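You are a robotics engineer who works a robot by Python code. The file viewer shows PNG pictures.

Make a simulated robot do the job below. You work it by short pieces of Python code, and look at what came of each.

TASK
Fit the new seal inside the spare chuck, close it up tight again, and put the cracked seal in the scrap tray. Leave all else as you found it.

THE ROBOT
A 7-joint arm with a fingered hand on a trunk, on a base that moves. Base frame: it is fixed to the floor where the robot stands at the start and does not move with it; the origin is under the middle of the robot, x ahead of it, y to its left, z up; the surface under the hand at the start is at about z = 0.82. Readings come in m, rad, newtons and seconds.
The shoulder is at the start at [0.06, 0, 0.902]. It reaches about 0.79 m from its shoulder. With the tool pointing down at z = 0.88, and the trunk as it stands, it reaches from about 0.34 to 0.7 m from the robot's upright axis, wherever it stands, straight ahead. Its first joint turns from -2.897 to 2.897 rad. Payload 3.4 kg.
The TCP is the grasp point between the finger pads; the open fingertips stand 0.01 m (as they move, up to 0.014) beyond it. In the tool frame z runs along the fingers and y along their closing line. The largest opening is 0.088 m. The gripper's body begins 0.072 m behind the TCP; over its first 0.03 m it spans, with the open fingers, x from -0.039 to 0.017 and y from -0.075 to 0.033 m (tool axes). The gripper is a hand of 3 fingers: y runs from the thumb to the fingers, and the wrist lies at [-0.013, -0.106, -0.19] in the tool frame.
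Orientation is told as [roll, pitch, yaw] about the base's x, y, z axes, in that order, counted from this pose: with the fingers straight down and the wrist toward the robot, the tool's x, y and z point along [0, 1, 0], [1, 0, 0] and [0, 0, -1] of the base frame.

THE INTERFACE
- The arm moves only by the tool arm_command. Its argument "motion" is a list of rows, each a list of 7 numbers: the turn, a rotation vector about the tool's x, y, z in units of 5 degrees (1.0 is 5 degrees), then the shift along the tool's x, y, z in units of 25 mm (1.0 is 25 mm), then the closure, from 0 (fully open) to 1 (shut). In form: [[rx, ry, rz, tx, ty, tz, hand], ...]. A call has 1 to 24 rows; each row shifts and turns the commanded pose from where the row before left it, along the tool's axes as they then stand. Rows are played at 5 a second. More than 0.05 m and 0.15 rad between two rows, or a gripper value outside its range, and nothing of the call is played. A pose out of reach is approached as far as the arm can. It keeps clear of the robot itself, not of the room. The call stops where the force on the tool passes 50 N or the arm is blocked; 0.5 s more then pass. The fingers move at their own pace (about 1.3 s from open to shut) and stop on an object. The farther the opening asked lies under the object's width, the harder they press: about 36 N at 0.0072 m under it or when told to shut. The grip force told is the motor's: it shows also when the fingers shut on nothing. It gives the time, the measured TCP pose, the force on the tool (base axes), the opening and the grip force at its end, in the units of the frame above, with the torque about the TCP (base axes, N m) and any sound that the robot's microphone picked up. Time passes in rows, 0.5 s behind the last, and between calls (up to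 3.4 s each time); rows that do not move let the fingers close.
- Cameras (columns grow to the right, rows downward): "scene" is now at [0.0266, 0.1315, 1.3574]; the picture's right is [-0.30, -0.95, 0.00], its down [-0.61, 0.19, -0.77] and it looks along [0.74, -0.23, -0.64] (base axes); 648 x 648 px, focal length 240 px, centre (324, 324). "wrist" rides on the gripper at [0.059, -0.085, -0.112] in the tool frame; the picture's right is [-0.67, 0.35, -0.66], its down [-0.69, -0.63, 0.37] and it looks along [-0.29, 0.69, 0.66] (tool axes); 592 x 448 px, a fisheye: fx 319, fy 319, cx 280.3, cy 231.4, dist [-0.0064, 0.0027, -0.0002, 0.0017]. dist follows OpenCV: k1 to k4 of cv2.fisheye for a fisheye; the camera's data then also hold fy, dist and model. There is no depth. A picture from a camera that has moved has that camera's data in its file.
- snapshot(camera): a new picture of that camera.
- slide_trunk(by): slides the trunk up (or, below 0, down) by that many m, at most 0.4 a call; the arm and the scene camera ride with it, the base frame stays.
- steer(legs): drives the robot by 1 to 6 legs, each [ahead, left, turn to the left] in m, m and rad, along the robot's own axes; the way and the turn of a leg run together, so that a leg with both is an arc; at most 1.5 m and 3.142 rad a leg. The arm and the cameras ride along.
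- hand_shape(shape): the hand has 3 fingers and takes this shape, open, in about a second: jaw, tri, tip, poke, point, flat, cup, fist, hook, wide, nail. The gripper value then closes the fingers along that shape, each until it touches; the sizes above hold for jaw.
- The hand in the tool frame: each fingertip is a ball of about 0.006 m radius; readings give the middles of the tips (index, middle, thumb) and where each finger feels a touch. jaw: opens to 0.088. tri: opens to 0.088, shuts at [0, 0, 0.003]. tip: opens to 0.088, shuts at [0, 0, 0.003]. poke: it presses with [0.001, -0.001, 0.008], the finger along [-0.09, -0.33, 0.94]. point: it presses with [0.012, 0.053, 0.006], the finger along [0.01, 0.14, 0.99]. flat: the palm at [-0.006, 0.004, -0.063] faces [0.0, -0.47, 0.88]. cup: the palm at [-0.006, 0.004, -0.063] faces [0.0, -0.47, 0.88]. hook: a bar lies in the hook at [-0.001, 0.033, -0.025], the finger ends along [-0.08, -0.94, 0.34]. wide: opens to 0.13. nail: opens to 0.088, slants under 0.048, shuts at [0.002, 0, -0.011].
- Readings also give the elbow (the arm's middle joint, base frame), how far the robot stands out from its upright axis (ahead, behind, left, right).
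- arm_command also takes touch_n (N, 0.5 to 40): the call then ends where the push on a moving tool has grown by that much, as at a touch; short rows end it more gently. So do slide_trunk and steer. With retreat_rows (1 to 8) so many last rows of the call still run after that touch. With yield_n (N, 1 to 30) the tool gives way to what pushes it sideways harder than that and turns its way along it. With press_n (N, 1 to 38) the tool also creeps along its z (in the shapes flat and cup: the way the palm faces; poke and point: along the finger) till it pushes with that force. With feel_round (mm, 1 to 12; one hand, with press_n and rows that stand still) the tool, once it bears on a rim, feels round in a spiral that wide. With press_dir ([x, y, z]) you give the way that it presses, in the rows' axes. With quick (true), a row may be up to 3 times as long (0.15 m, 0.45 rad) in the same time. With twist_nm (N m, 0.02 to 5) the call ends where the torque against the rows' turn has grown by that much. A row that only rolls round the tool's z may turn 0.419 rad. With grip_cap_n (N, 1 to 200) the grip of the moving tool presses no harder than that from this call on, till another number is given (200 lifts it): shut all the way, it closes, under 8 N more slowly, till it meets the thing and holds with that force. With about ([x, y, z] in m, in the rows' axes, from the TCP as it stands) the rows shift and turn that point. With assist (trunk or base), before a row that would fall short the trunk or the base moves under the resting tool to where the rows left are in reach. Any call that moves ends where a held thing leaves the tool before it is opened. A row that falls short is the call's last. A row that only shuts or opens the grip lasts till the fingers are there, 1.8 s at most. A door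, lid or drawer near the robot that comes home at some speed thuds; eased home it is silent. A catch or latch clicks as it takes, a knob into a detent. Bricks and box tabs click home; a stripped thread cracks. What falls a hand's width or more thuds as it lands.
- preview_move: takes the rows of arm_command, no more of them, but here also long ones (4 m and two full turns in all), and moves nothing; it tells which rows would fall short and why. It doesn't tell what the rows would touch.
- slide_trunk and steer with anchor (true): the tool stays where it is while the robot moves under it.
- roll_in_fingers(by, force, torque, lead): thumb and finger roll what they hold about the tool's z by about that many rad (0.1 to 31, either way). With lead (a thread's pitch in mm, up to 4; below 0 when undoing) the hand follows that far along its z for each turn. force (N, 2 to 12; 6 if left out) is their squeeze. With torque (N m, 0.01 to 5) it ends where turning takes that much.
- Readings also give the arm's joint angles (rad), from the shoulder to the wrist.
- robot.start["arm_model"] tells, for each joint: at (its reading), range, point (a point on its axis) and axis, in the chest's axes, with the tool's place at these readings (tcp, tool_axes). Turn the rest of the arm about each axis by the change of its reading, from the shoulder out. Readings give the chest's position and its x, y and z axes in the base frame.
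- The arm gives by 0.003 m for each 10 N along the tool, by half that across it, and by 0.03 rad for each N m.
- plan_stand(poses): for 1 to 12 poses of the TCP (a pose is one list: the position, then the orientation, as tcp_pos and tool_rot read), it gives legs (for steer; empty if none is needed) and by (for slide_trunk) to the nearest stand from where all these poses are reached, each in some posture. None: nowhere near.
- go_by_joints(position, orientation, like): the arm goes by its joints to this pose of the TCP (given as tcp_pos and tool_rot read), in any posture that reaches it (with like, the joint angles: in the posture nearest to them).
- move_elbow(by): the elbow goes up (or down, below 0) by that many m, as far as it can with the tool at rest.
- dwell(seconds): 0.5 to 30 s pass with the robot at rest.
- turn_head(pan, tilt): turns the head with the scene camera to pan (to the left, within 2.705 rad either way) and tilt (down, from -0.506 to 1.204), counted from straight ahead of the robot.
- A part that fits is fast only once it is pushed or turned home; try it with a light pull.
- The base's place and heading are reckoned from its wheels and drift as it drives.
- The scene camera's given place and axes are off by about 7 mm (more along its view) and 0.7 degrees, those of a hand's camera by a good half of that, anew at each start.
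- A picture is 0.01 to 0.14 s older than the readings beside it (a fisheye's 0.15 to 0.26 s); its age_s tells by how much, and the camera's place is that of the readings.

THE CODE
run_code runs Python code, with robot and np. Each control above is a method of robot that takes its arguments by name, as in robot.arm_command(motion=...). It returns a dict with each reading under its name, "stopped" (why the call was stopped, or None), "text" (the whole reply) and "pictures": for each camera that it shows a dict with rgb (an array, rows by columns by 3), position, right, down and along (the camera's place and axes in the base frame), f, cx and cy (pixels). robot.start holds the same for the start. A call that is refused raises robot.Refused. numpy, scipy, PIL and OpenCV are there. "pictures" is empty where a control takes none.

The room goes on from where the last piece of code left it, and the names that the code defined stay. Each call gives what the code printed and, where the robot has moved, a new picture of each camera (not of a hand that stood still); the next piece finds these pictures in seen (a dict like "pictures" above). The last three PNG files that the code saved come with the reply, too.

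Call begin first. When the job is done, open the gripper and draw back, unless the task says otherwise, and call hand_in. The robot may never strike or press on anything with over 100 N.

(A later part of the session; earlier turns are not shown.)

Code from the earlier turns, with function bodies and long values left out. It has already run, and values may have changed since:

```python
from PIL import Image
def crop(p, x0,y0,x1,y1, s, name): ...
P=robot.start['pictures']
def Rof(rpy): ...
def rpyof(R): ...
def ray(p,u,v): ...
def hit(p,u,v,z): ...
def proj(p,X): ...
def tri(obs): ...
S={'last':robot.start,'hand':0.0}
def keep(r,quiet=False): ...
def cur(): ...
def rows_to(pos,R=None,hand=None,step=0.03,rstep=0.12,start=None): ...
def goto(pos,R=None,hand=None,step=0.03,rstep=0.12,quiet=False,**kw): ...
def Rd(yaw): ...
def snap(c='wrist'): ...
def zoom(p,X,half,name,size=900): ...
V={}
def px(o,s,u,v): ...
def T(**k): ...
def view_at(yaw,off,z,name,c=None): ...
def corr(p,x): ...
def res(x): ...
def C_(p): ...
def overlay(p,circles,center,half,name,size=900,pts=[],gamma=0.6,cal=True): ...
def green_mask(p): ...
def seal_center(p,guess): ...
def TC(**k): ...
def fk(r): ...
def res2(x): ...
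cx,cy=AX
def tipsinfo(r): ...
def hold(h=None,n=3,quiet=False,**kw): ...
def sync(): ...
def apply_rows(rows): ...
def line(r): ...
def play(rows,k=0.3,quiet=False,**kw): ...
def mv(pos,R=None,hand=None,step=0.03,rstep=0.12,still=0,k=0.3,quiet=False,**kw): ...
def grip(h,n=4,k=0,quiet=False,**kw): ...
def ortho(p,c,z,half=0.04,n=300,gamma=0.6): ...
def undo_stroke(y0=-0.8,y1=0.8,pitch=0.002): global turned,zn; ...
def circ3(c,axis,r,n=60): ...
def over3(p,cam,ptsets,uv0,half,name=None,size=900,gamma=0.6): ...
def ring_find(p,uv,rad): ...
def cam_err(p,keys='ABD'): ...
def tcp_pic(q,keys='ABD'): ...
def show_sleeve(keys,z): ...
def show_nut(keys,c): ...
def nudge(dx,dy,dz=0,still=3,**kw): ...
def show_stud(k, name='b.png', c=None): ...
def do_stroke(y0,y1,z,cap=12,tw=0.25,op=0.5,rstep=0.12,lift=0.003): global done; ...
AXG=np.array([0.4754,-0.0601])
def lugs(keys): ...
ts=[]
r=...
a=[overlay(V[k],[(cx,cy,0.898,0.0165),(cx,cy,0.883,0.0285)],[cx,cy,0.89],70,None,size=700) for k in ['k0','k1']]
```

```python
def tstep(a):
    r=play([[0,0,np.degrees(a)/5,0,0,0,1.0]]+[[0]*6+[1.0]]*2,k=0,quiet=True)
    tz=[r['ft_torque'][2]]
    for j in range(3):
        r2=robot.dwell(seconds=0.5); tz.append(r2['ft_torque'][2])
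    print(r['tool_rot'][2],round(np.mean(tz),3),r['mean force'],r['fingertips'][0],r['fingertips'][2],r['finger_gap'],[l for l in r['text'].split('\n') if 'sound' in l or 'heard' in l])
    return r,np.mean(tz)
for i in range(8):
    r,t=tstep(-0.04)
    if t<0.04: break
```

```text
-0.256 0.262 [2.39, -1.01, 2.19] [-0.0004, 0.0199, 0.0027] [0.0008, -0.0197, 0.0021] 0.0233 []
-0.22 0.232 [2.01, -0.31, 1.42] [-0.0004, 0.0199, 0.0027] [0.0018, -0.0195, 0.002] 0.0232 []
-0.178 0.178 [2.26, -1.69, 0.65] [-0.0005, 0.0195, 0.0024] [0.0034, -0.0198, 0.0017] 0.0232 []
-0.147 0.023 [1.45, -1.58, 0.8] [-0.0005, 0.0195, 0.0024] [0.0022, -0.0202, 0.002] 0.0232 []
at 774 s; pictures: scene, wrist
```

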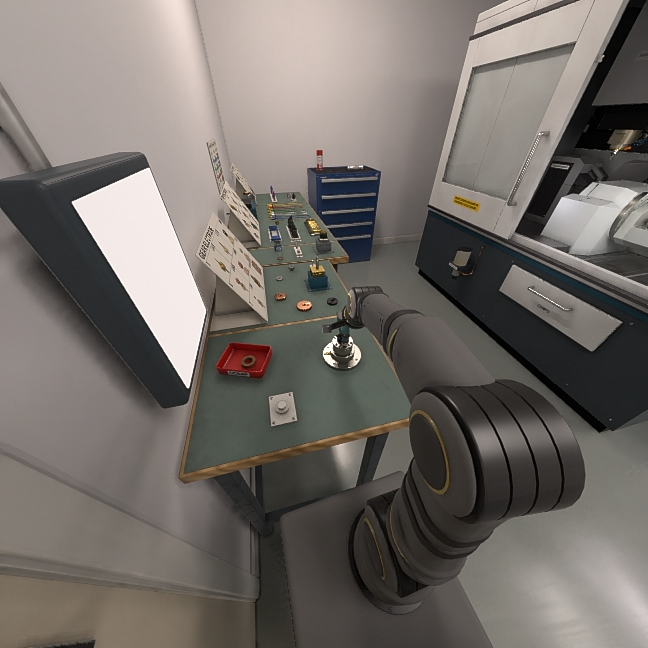

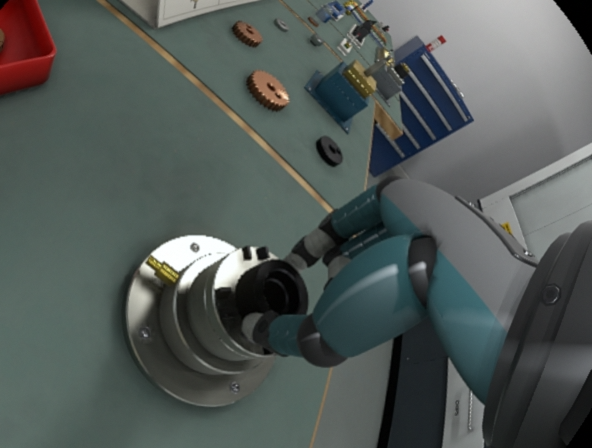

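```python
grip(0.5,3,quiet=True)
mv([*AXG,0.898],Rd(0.2),quiet=True)
r=mv([*AXG,0.8958],Rd(0.2),still=2)
r=grip(1.0,8,grip_cap_n=32);print(r.get('touch'))
V['k2']=snap();KS=[V['k2']]
for i in range(11):
    r,t=tstep(0.05);KS.append(snap())
    if t>0.48 or r['stopped']: break
V['k3']=snap()
a=[overlay(V[k],[(cx,cy,0.898,0.0165),(cx,cy,0.883,0.0285)],[cx,cy,0.89],70,None,size=700) for k in ['k2','k3']]
Image.fromarray(np.concatenate(a,1)).save('a.png')
```

```text
pos [0.4755, -0.0592, 0.8935] rot [0.0, 0.0, 0.201] F [0.39, -0.27, 0.35] (mean) T [-0.01, -0.03, 0.0] gap 0.0449 grip 0.1 
pos [0.4755, -0.0597, 0.8937] rot [0.0, 0.0, 0.199] F [1.37, -1.2, 1.86] (mean) T [0.0, -0.04, -0.05] gap 0.024 grip 32.3 
[[0.0001, 0.0183, 0.0031], None, [0.0013, -0.0162, 0.0012]]
0.137 -0.095 [2.61, -3.32, 0.58] [0.0025, 0.0202, 0.0048] [0.0026, -0.0203, 0.0016] 0.0266 []
0.102 0.085 [2.26, -0.06, 0.98] [0.0, 0.0199, 0.002] [-0.001, -0.0192, 0.0019] 0.0249 []
0.055 0.19 [-0.68, -0.46, 0.2] [0.0, 0.0199, 0.002] [-0.0009, -0.0197, 0.0024] 0.0236 []
0.01 0.32 [-1.76, -0.98, -1.79] [0.0, 0.0199, 0.002] [-0.0009, -0.0197, 0.0024] 0.0235 []
-0.04 0.365 [-1.93, -1.93, -0.67] [-0.0011, 0.0199, 0.0033] [0.0, -0.0201, 0.0011] 0.0227 []
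-0.088 0.373 [0.17, -2.66, -2.51] [-0.0011, 0.0199, 0.0033] [0.0, -0.0201, 0.0011] 0.0227 []
-0.141 0.405 [1.27, -2.51, -0.47] [-0.0011, 0.0199, 0.0033] [0.0, -0.0201, 0.0011] 0.0227 []
-0.187 0.442 [2.32, -1.63, -0.04] [-0.0011, 0.0199, 0.0033] [0.0, -0.0201, 0.0011] 0.0228 []
-0.234 0.462 [3.43, -2.37, 0.23] [-0.0011, 0.0199, 0.0033] [0.0, -0.0201, 0.0011] 0.0229 []
-0.289 0.505 [2.95, -1.21, -0.89] [-0.0014, 0.021, 0.0035] [0.0004, -0.0204, 0.0022] 0.0224 []
at 803 s; pictures: scene, wrist, a.png
```

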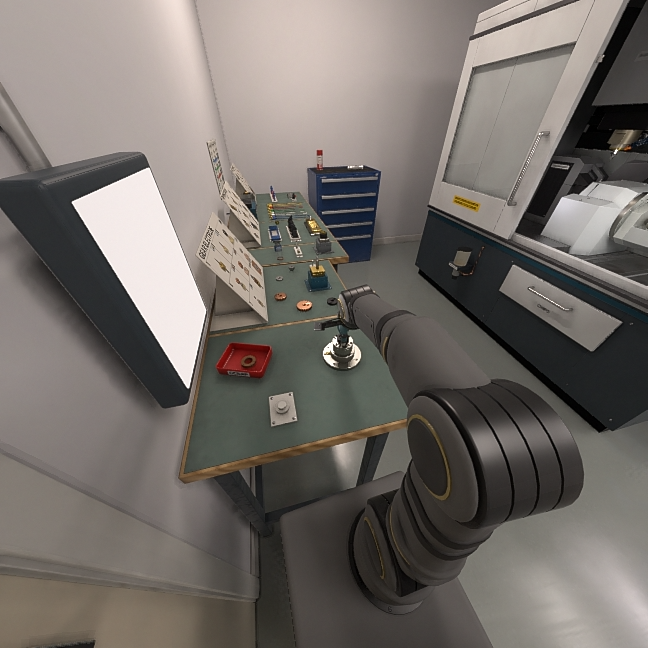

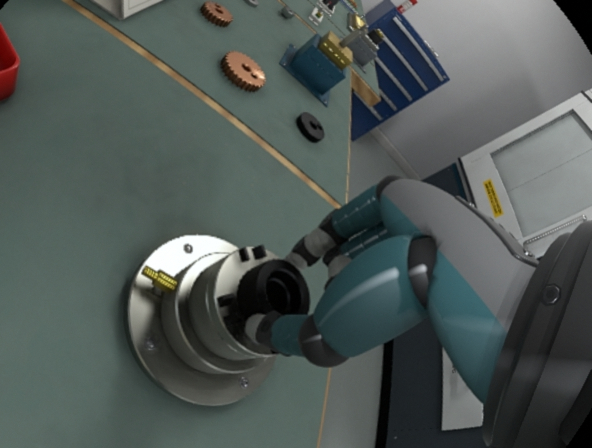

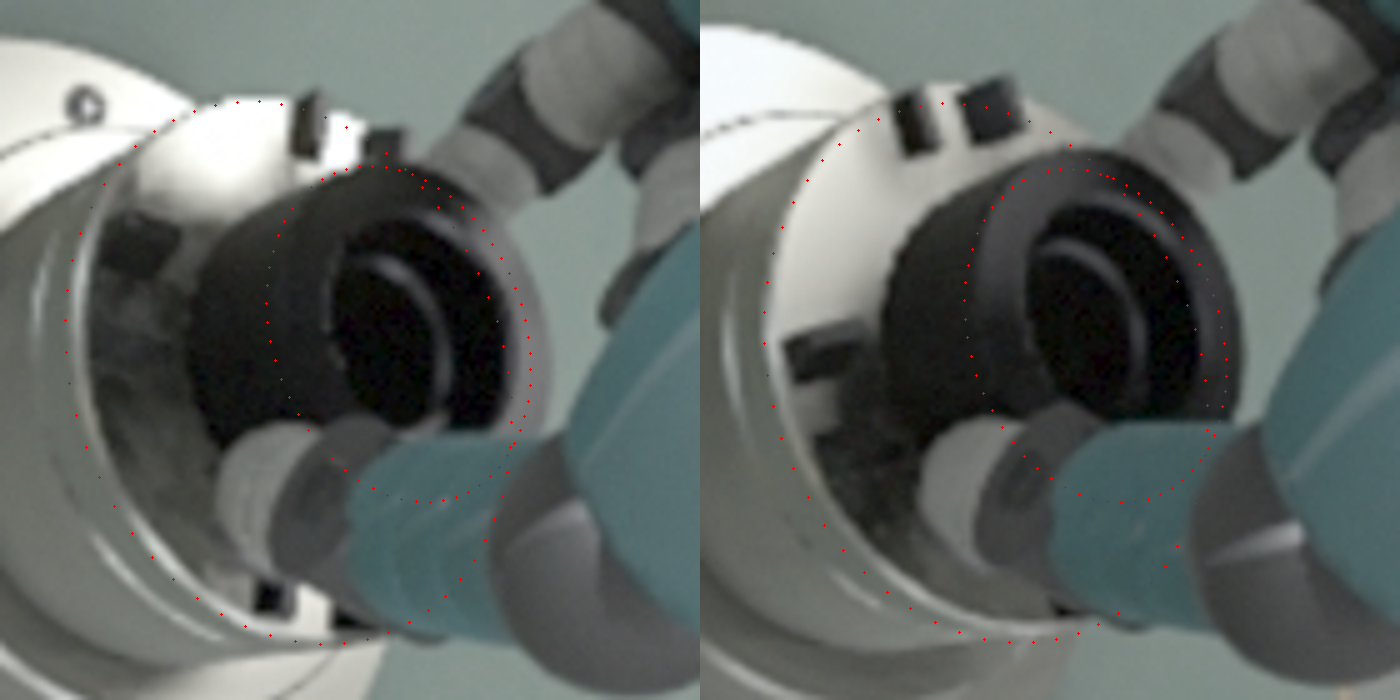

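```python
print(S['last']['text'])
r=grip(0.5,5)
mv([*AXG,0.935],None,step=0.01,quiet=True)
r=mv([0.46,-0.16,0.95],Rd(0),hand=0,quiet=True)
r=mv([0.45,-0.165,0.92],Rof([0,-0.45,0]),still=3);V['f1']=snap()
circ=[(cx,cy,0.854,0.0285),(cx,cy,0.883,0.0285),(cx,cy,0.898,0.0165)]
a=[overlay(V[k],circ,[cx,cy,0.875],70,None,size=700) for k in ['c','f1']]
Image.fromarray(np.concatenate(a,1)).save('b.png')
r=mv([0.47,-0.14,1.0],Rd(0),still=3);V['f2']=snap()
lugs(['a','f2'])
```

```text
time: 801.6
tcp_pos: [0.476, -0.0598, 0.8949]
tool_rot: [-0.001, 0.001, -0.289]
ft_force: [2.5, 0.2, -1.1]
mean force: [2.95, -1.21, -0.89]
ft_torque: [0.02, -0.01, 0.53]
finger_gap: 0.0224
gripper_force: 32.4
shape: tip
fingertips: [[-0.0014, 0.021, 0.0035], [-0.0066, -0.001, -0.0497], [0.0004, -0.0204, 0.0022]]
touch: [[-0.001, 0.0172, 0.003], -, [-0.0003, -0.0167, 0.0014]]
joint angles: [0.045, -0.091, -0.084, 2.028, -0.188, 0.571, 0.281]
elbow: [0.069, -0.0003, 1.1642]
joints allow a turn about the tool's z of: [2.269, -2.443]
trunk travel left (down, up): [-0.375, 0.215]
robot x, y, heading: [-0.0013, -0.0014, -0.003]
stands out: [0.517, 0.245, 0.24, 0.237]
chest position: [0.0001, 0.0004, 0.9015]
chest axes: [[1.0, 0.0001, 0.0], [-0.0001, 1.0, -0.0004], [0.0, 0.0004, 1.0]]
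head pan, tilt: [-0.302, 0.693]
pos [0.4752, -0.0594, 0.8964] rot [-0.002, 0.001, -0.302] F [0.71, 0.0, -0.33] (mean) T [-0.04, -0.03, 0.01] gap 0.0439 grip 0.0 
pos [0.4491, -0.1662, 0.9206] rot [0.0, -0.448, -0.002] F [-0.04, 0.12, -0.46] (mean) T [-0.01, -0.02, 0.02] gap 0.0797 grip 0.1 
pos [0.4679, -0.1391, 0.9999] rot [-0.002, 0.003, -0.003] F [-0.38, 0.23, 0.29] (mean) T [0.0, -0.02, -0.01] gap 0.0797 grip 0.1
at 813 s; pictures: scene, wrist, b.png, a.png
```

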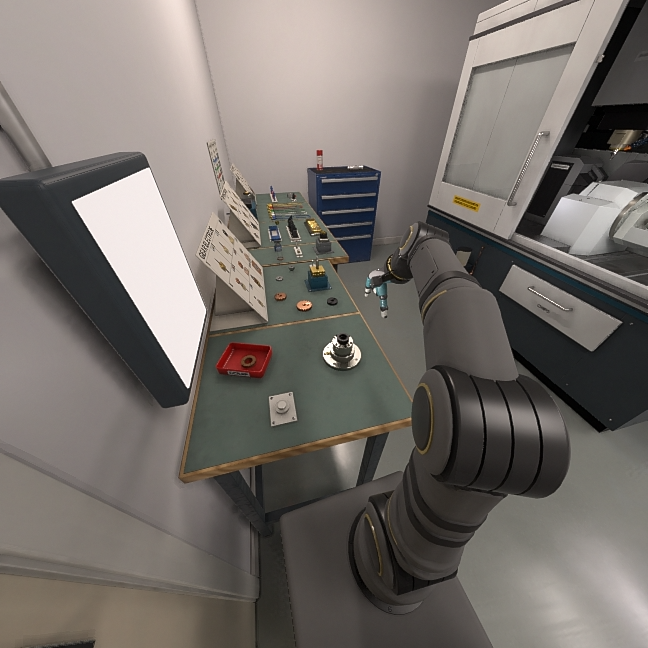

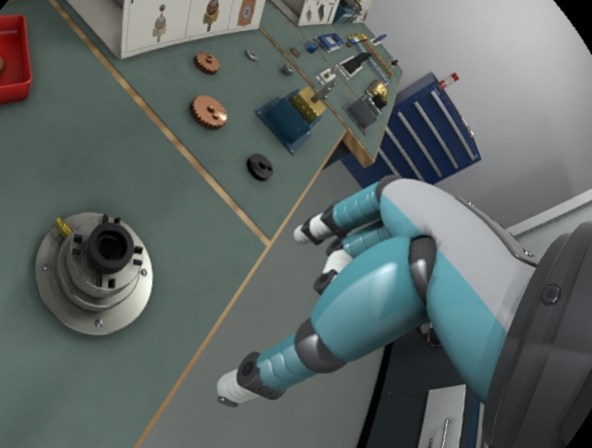

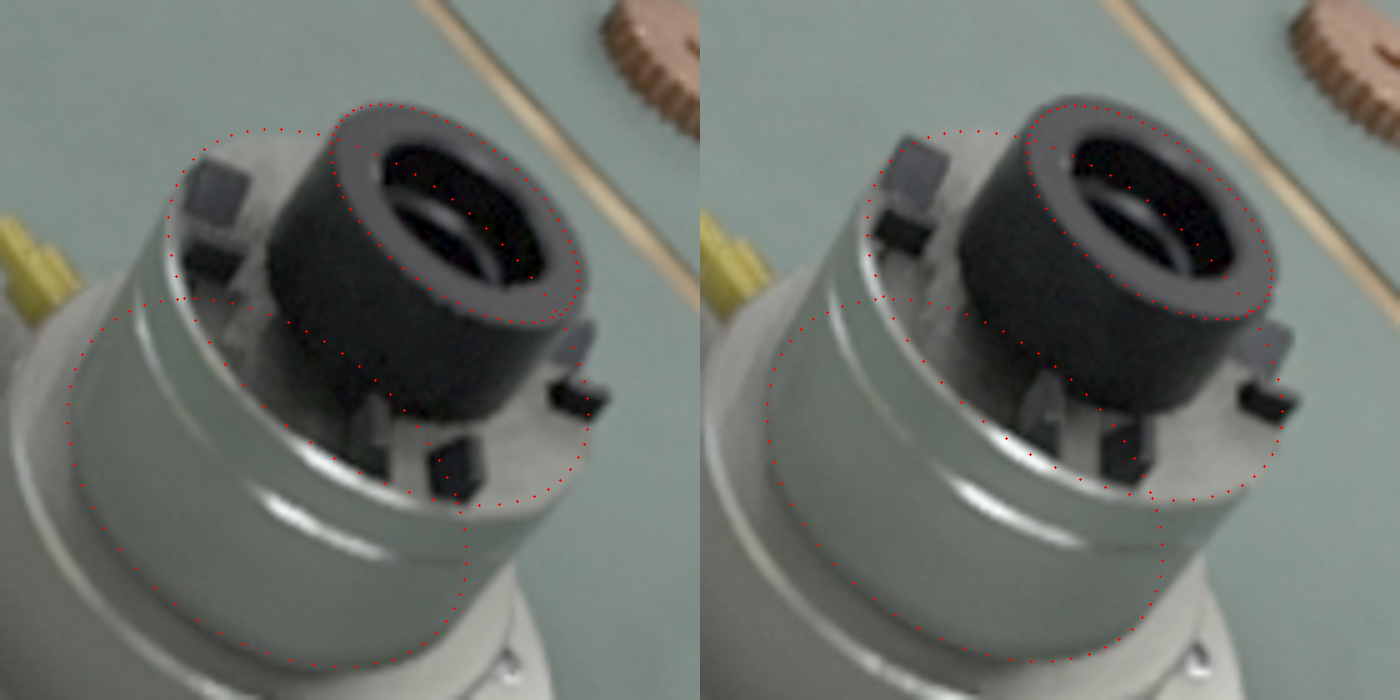

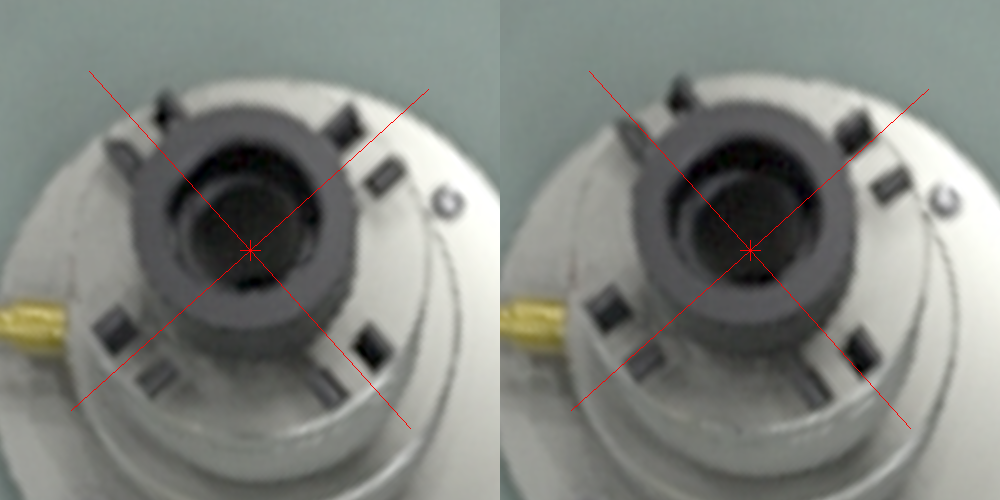

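```python
r=robot.hand_shape(shape='jaw');S['last']=r;S['hand']=0
r=mv([0.44,-0.16,1.04],Rd(0),hand=0,still=3)
sc=snap('scene')
a=np.concatenate([P['scene']['rgb'][230:450,180:400],sc['rgb'][230:450,180:400]],1)
Image.fromarray(a).resize((1540,770),Image.LANCZOS).save('a.png')
```

```text
pos [0.4382, -0.1582, 1.0386] rot [-0.001, -0.001, 0.0] F [-0.54, 0.2, 0.34] (mean) T [-0.02, 0.01, 0.01] gap 0.0821 grip 0.1
at 817 s; pictures: scene, wrist, a.png
```

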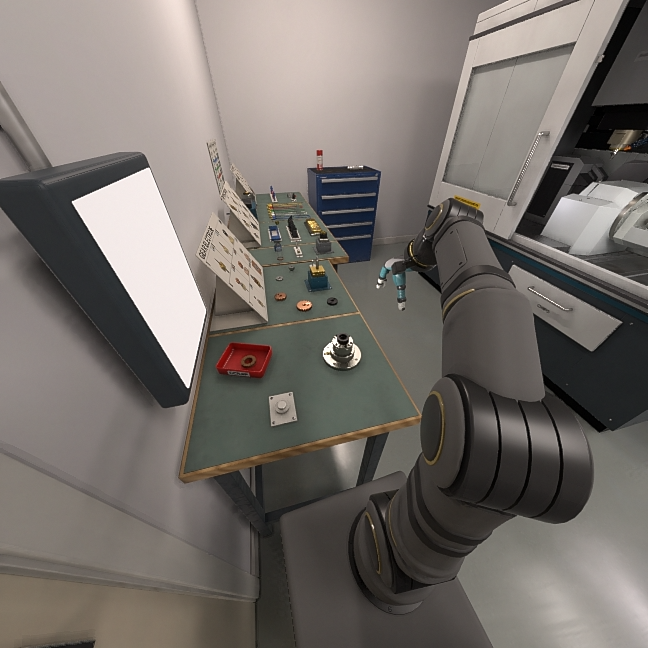

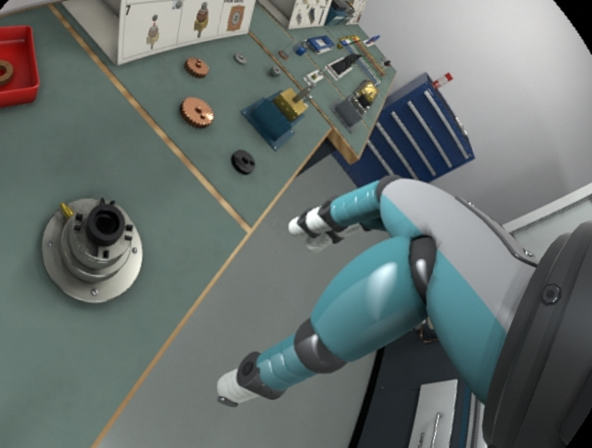

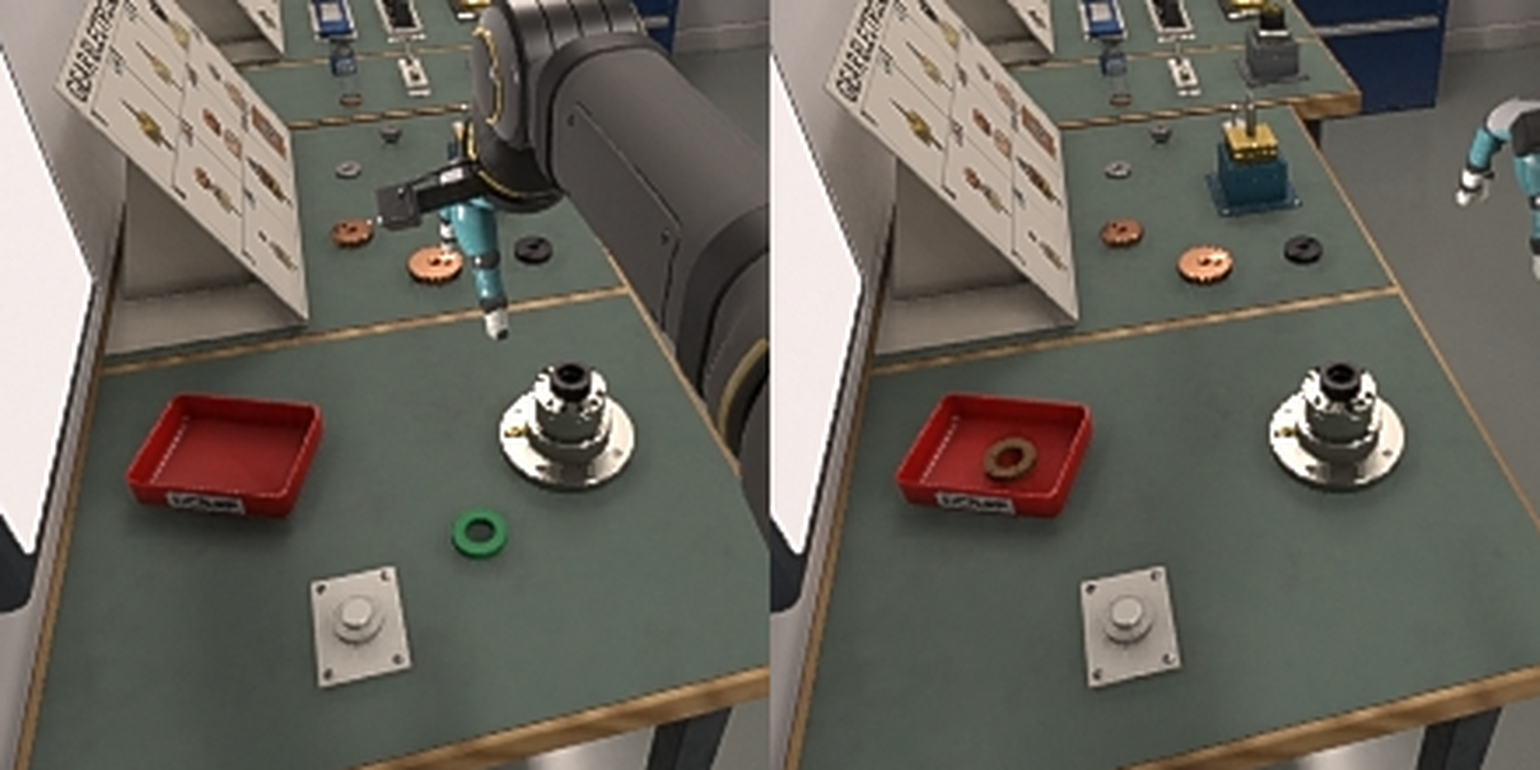

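Request:
hand_in()

```text
Handed in.
```

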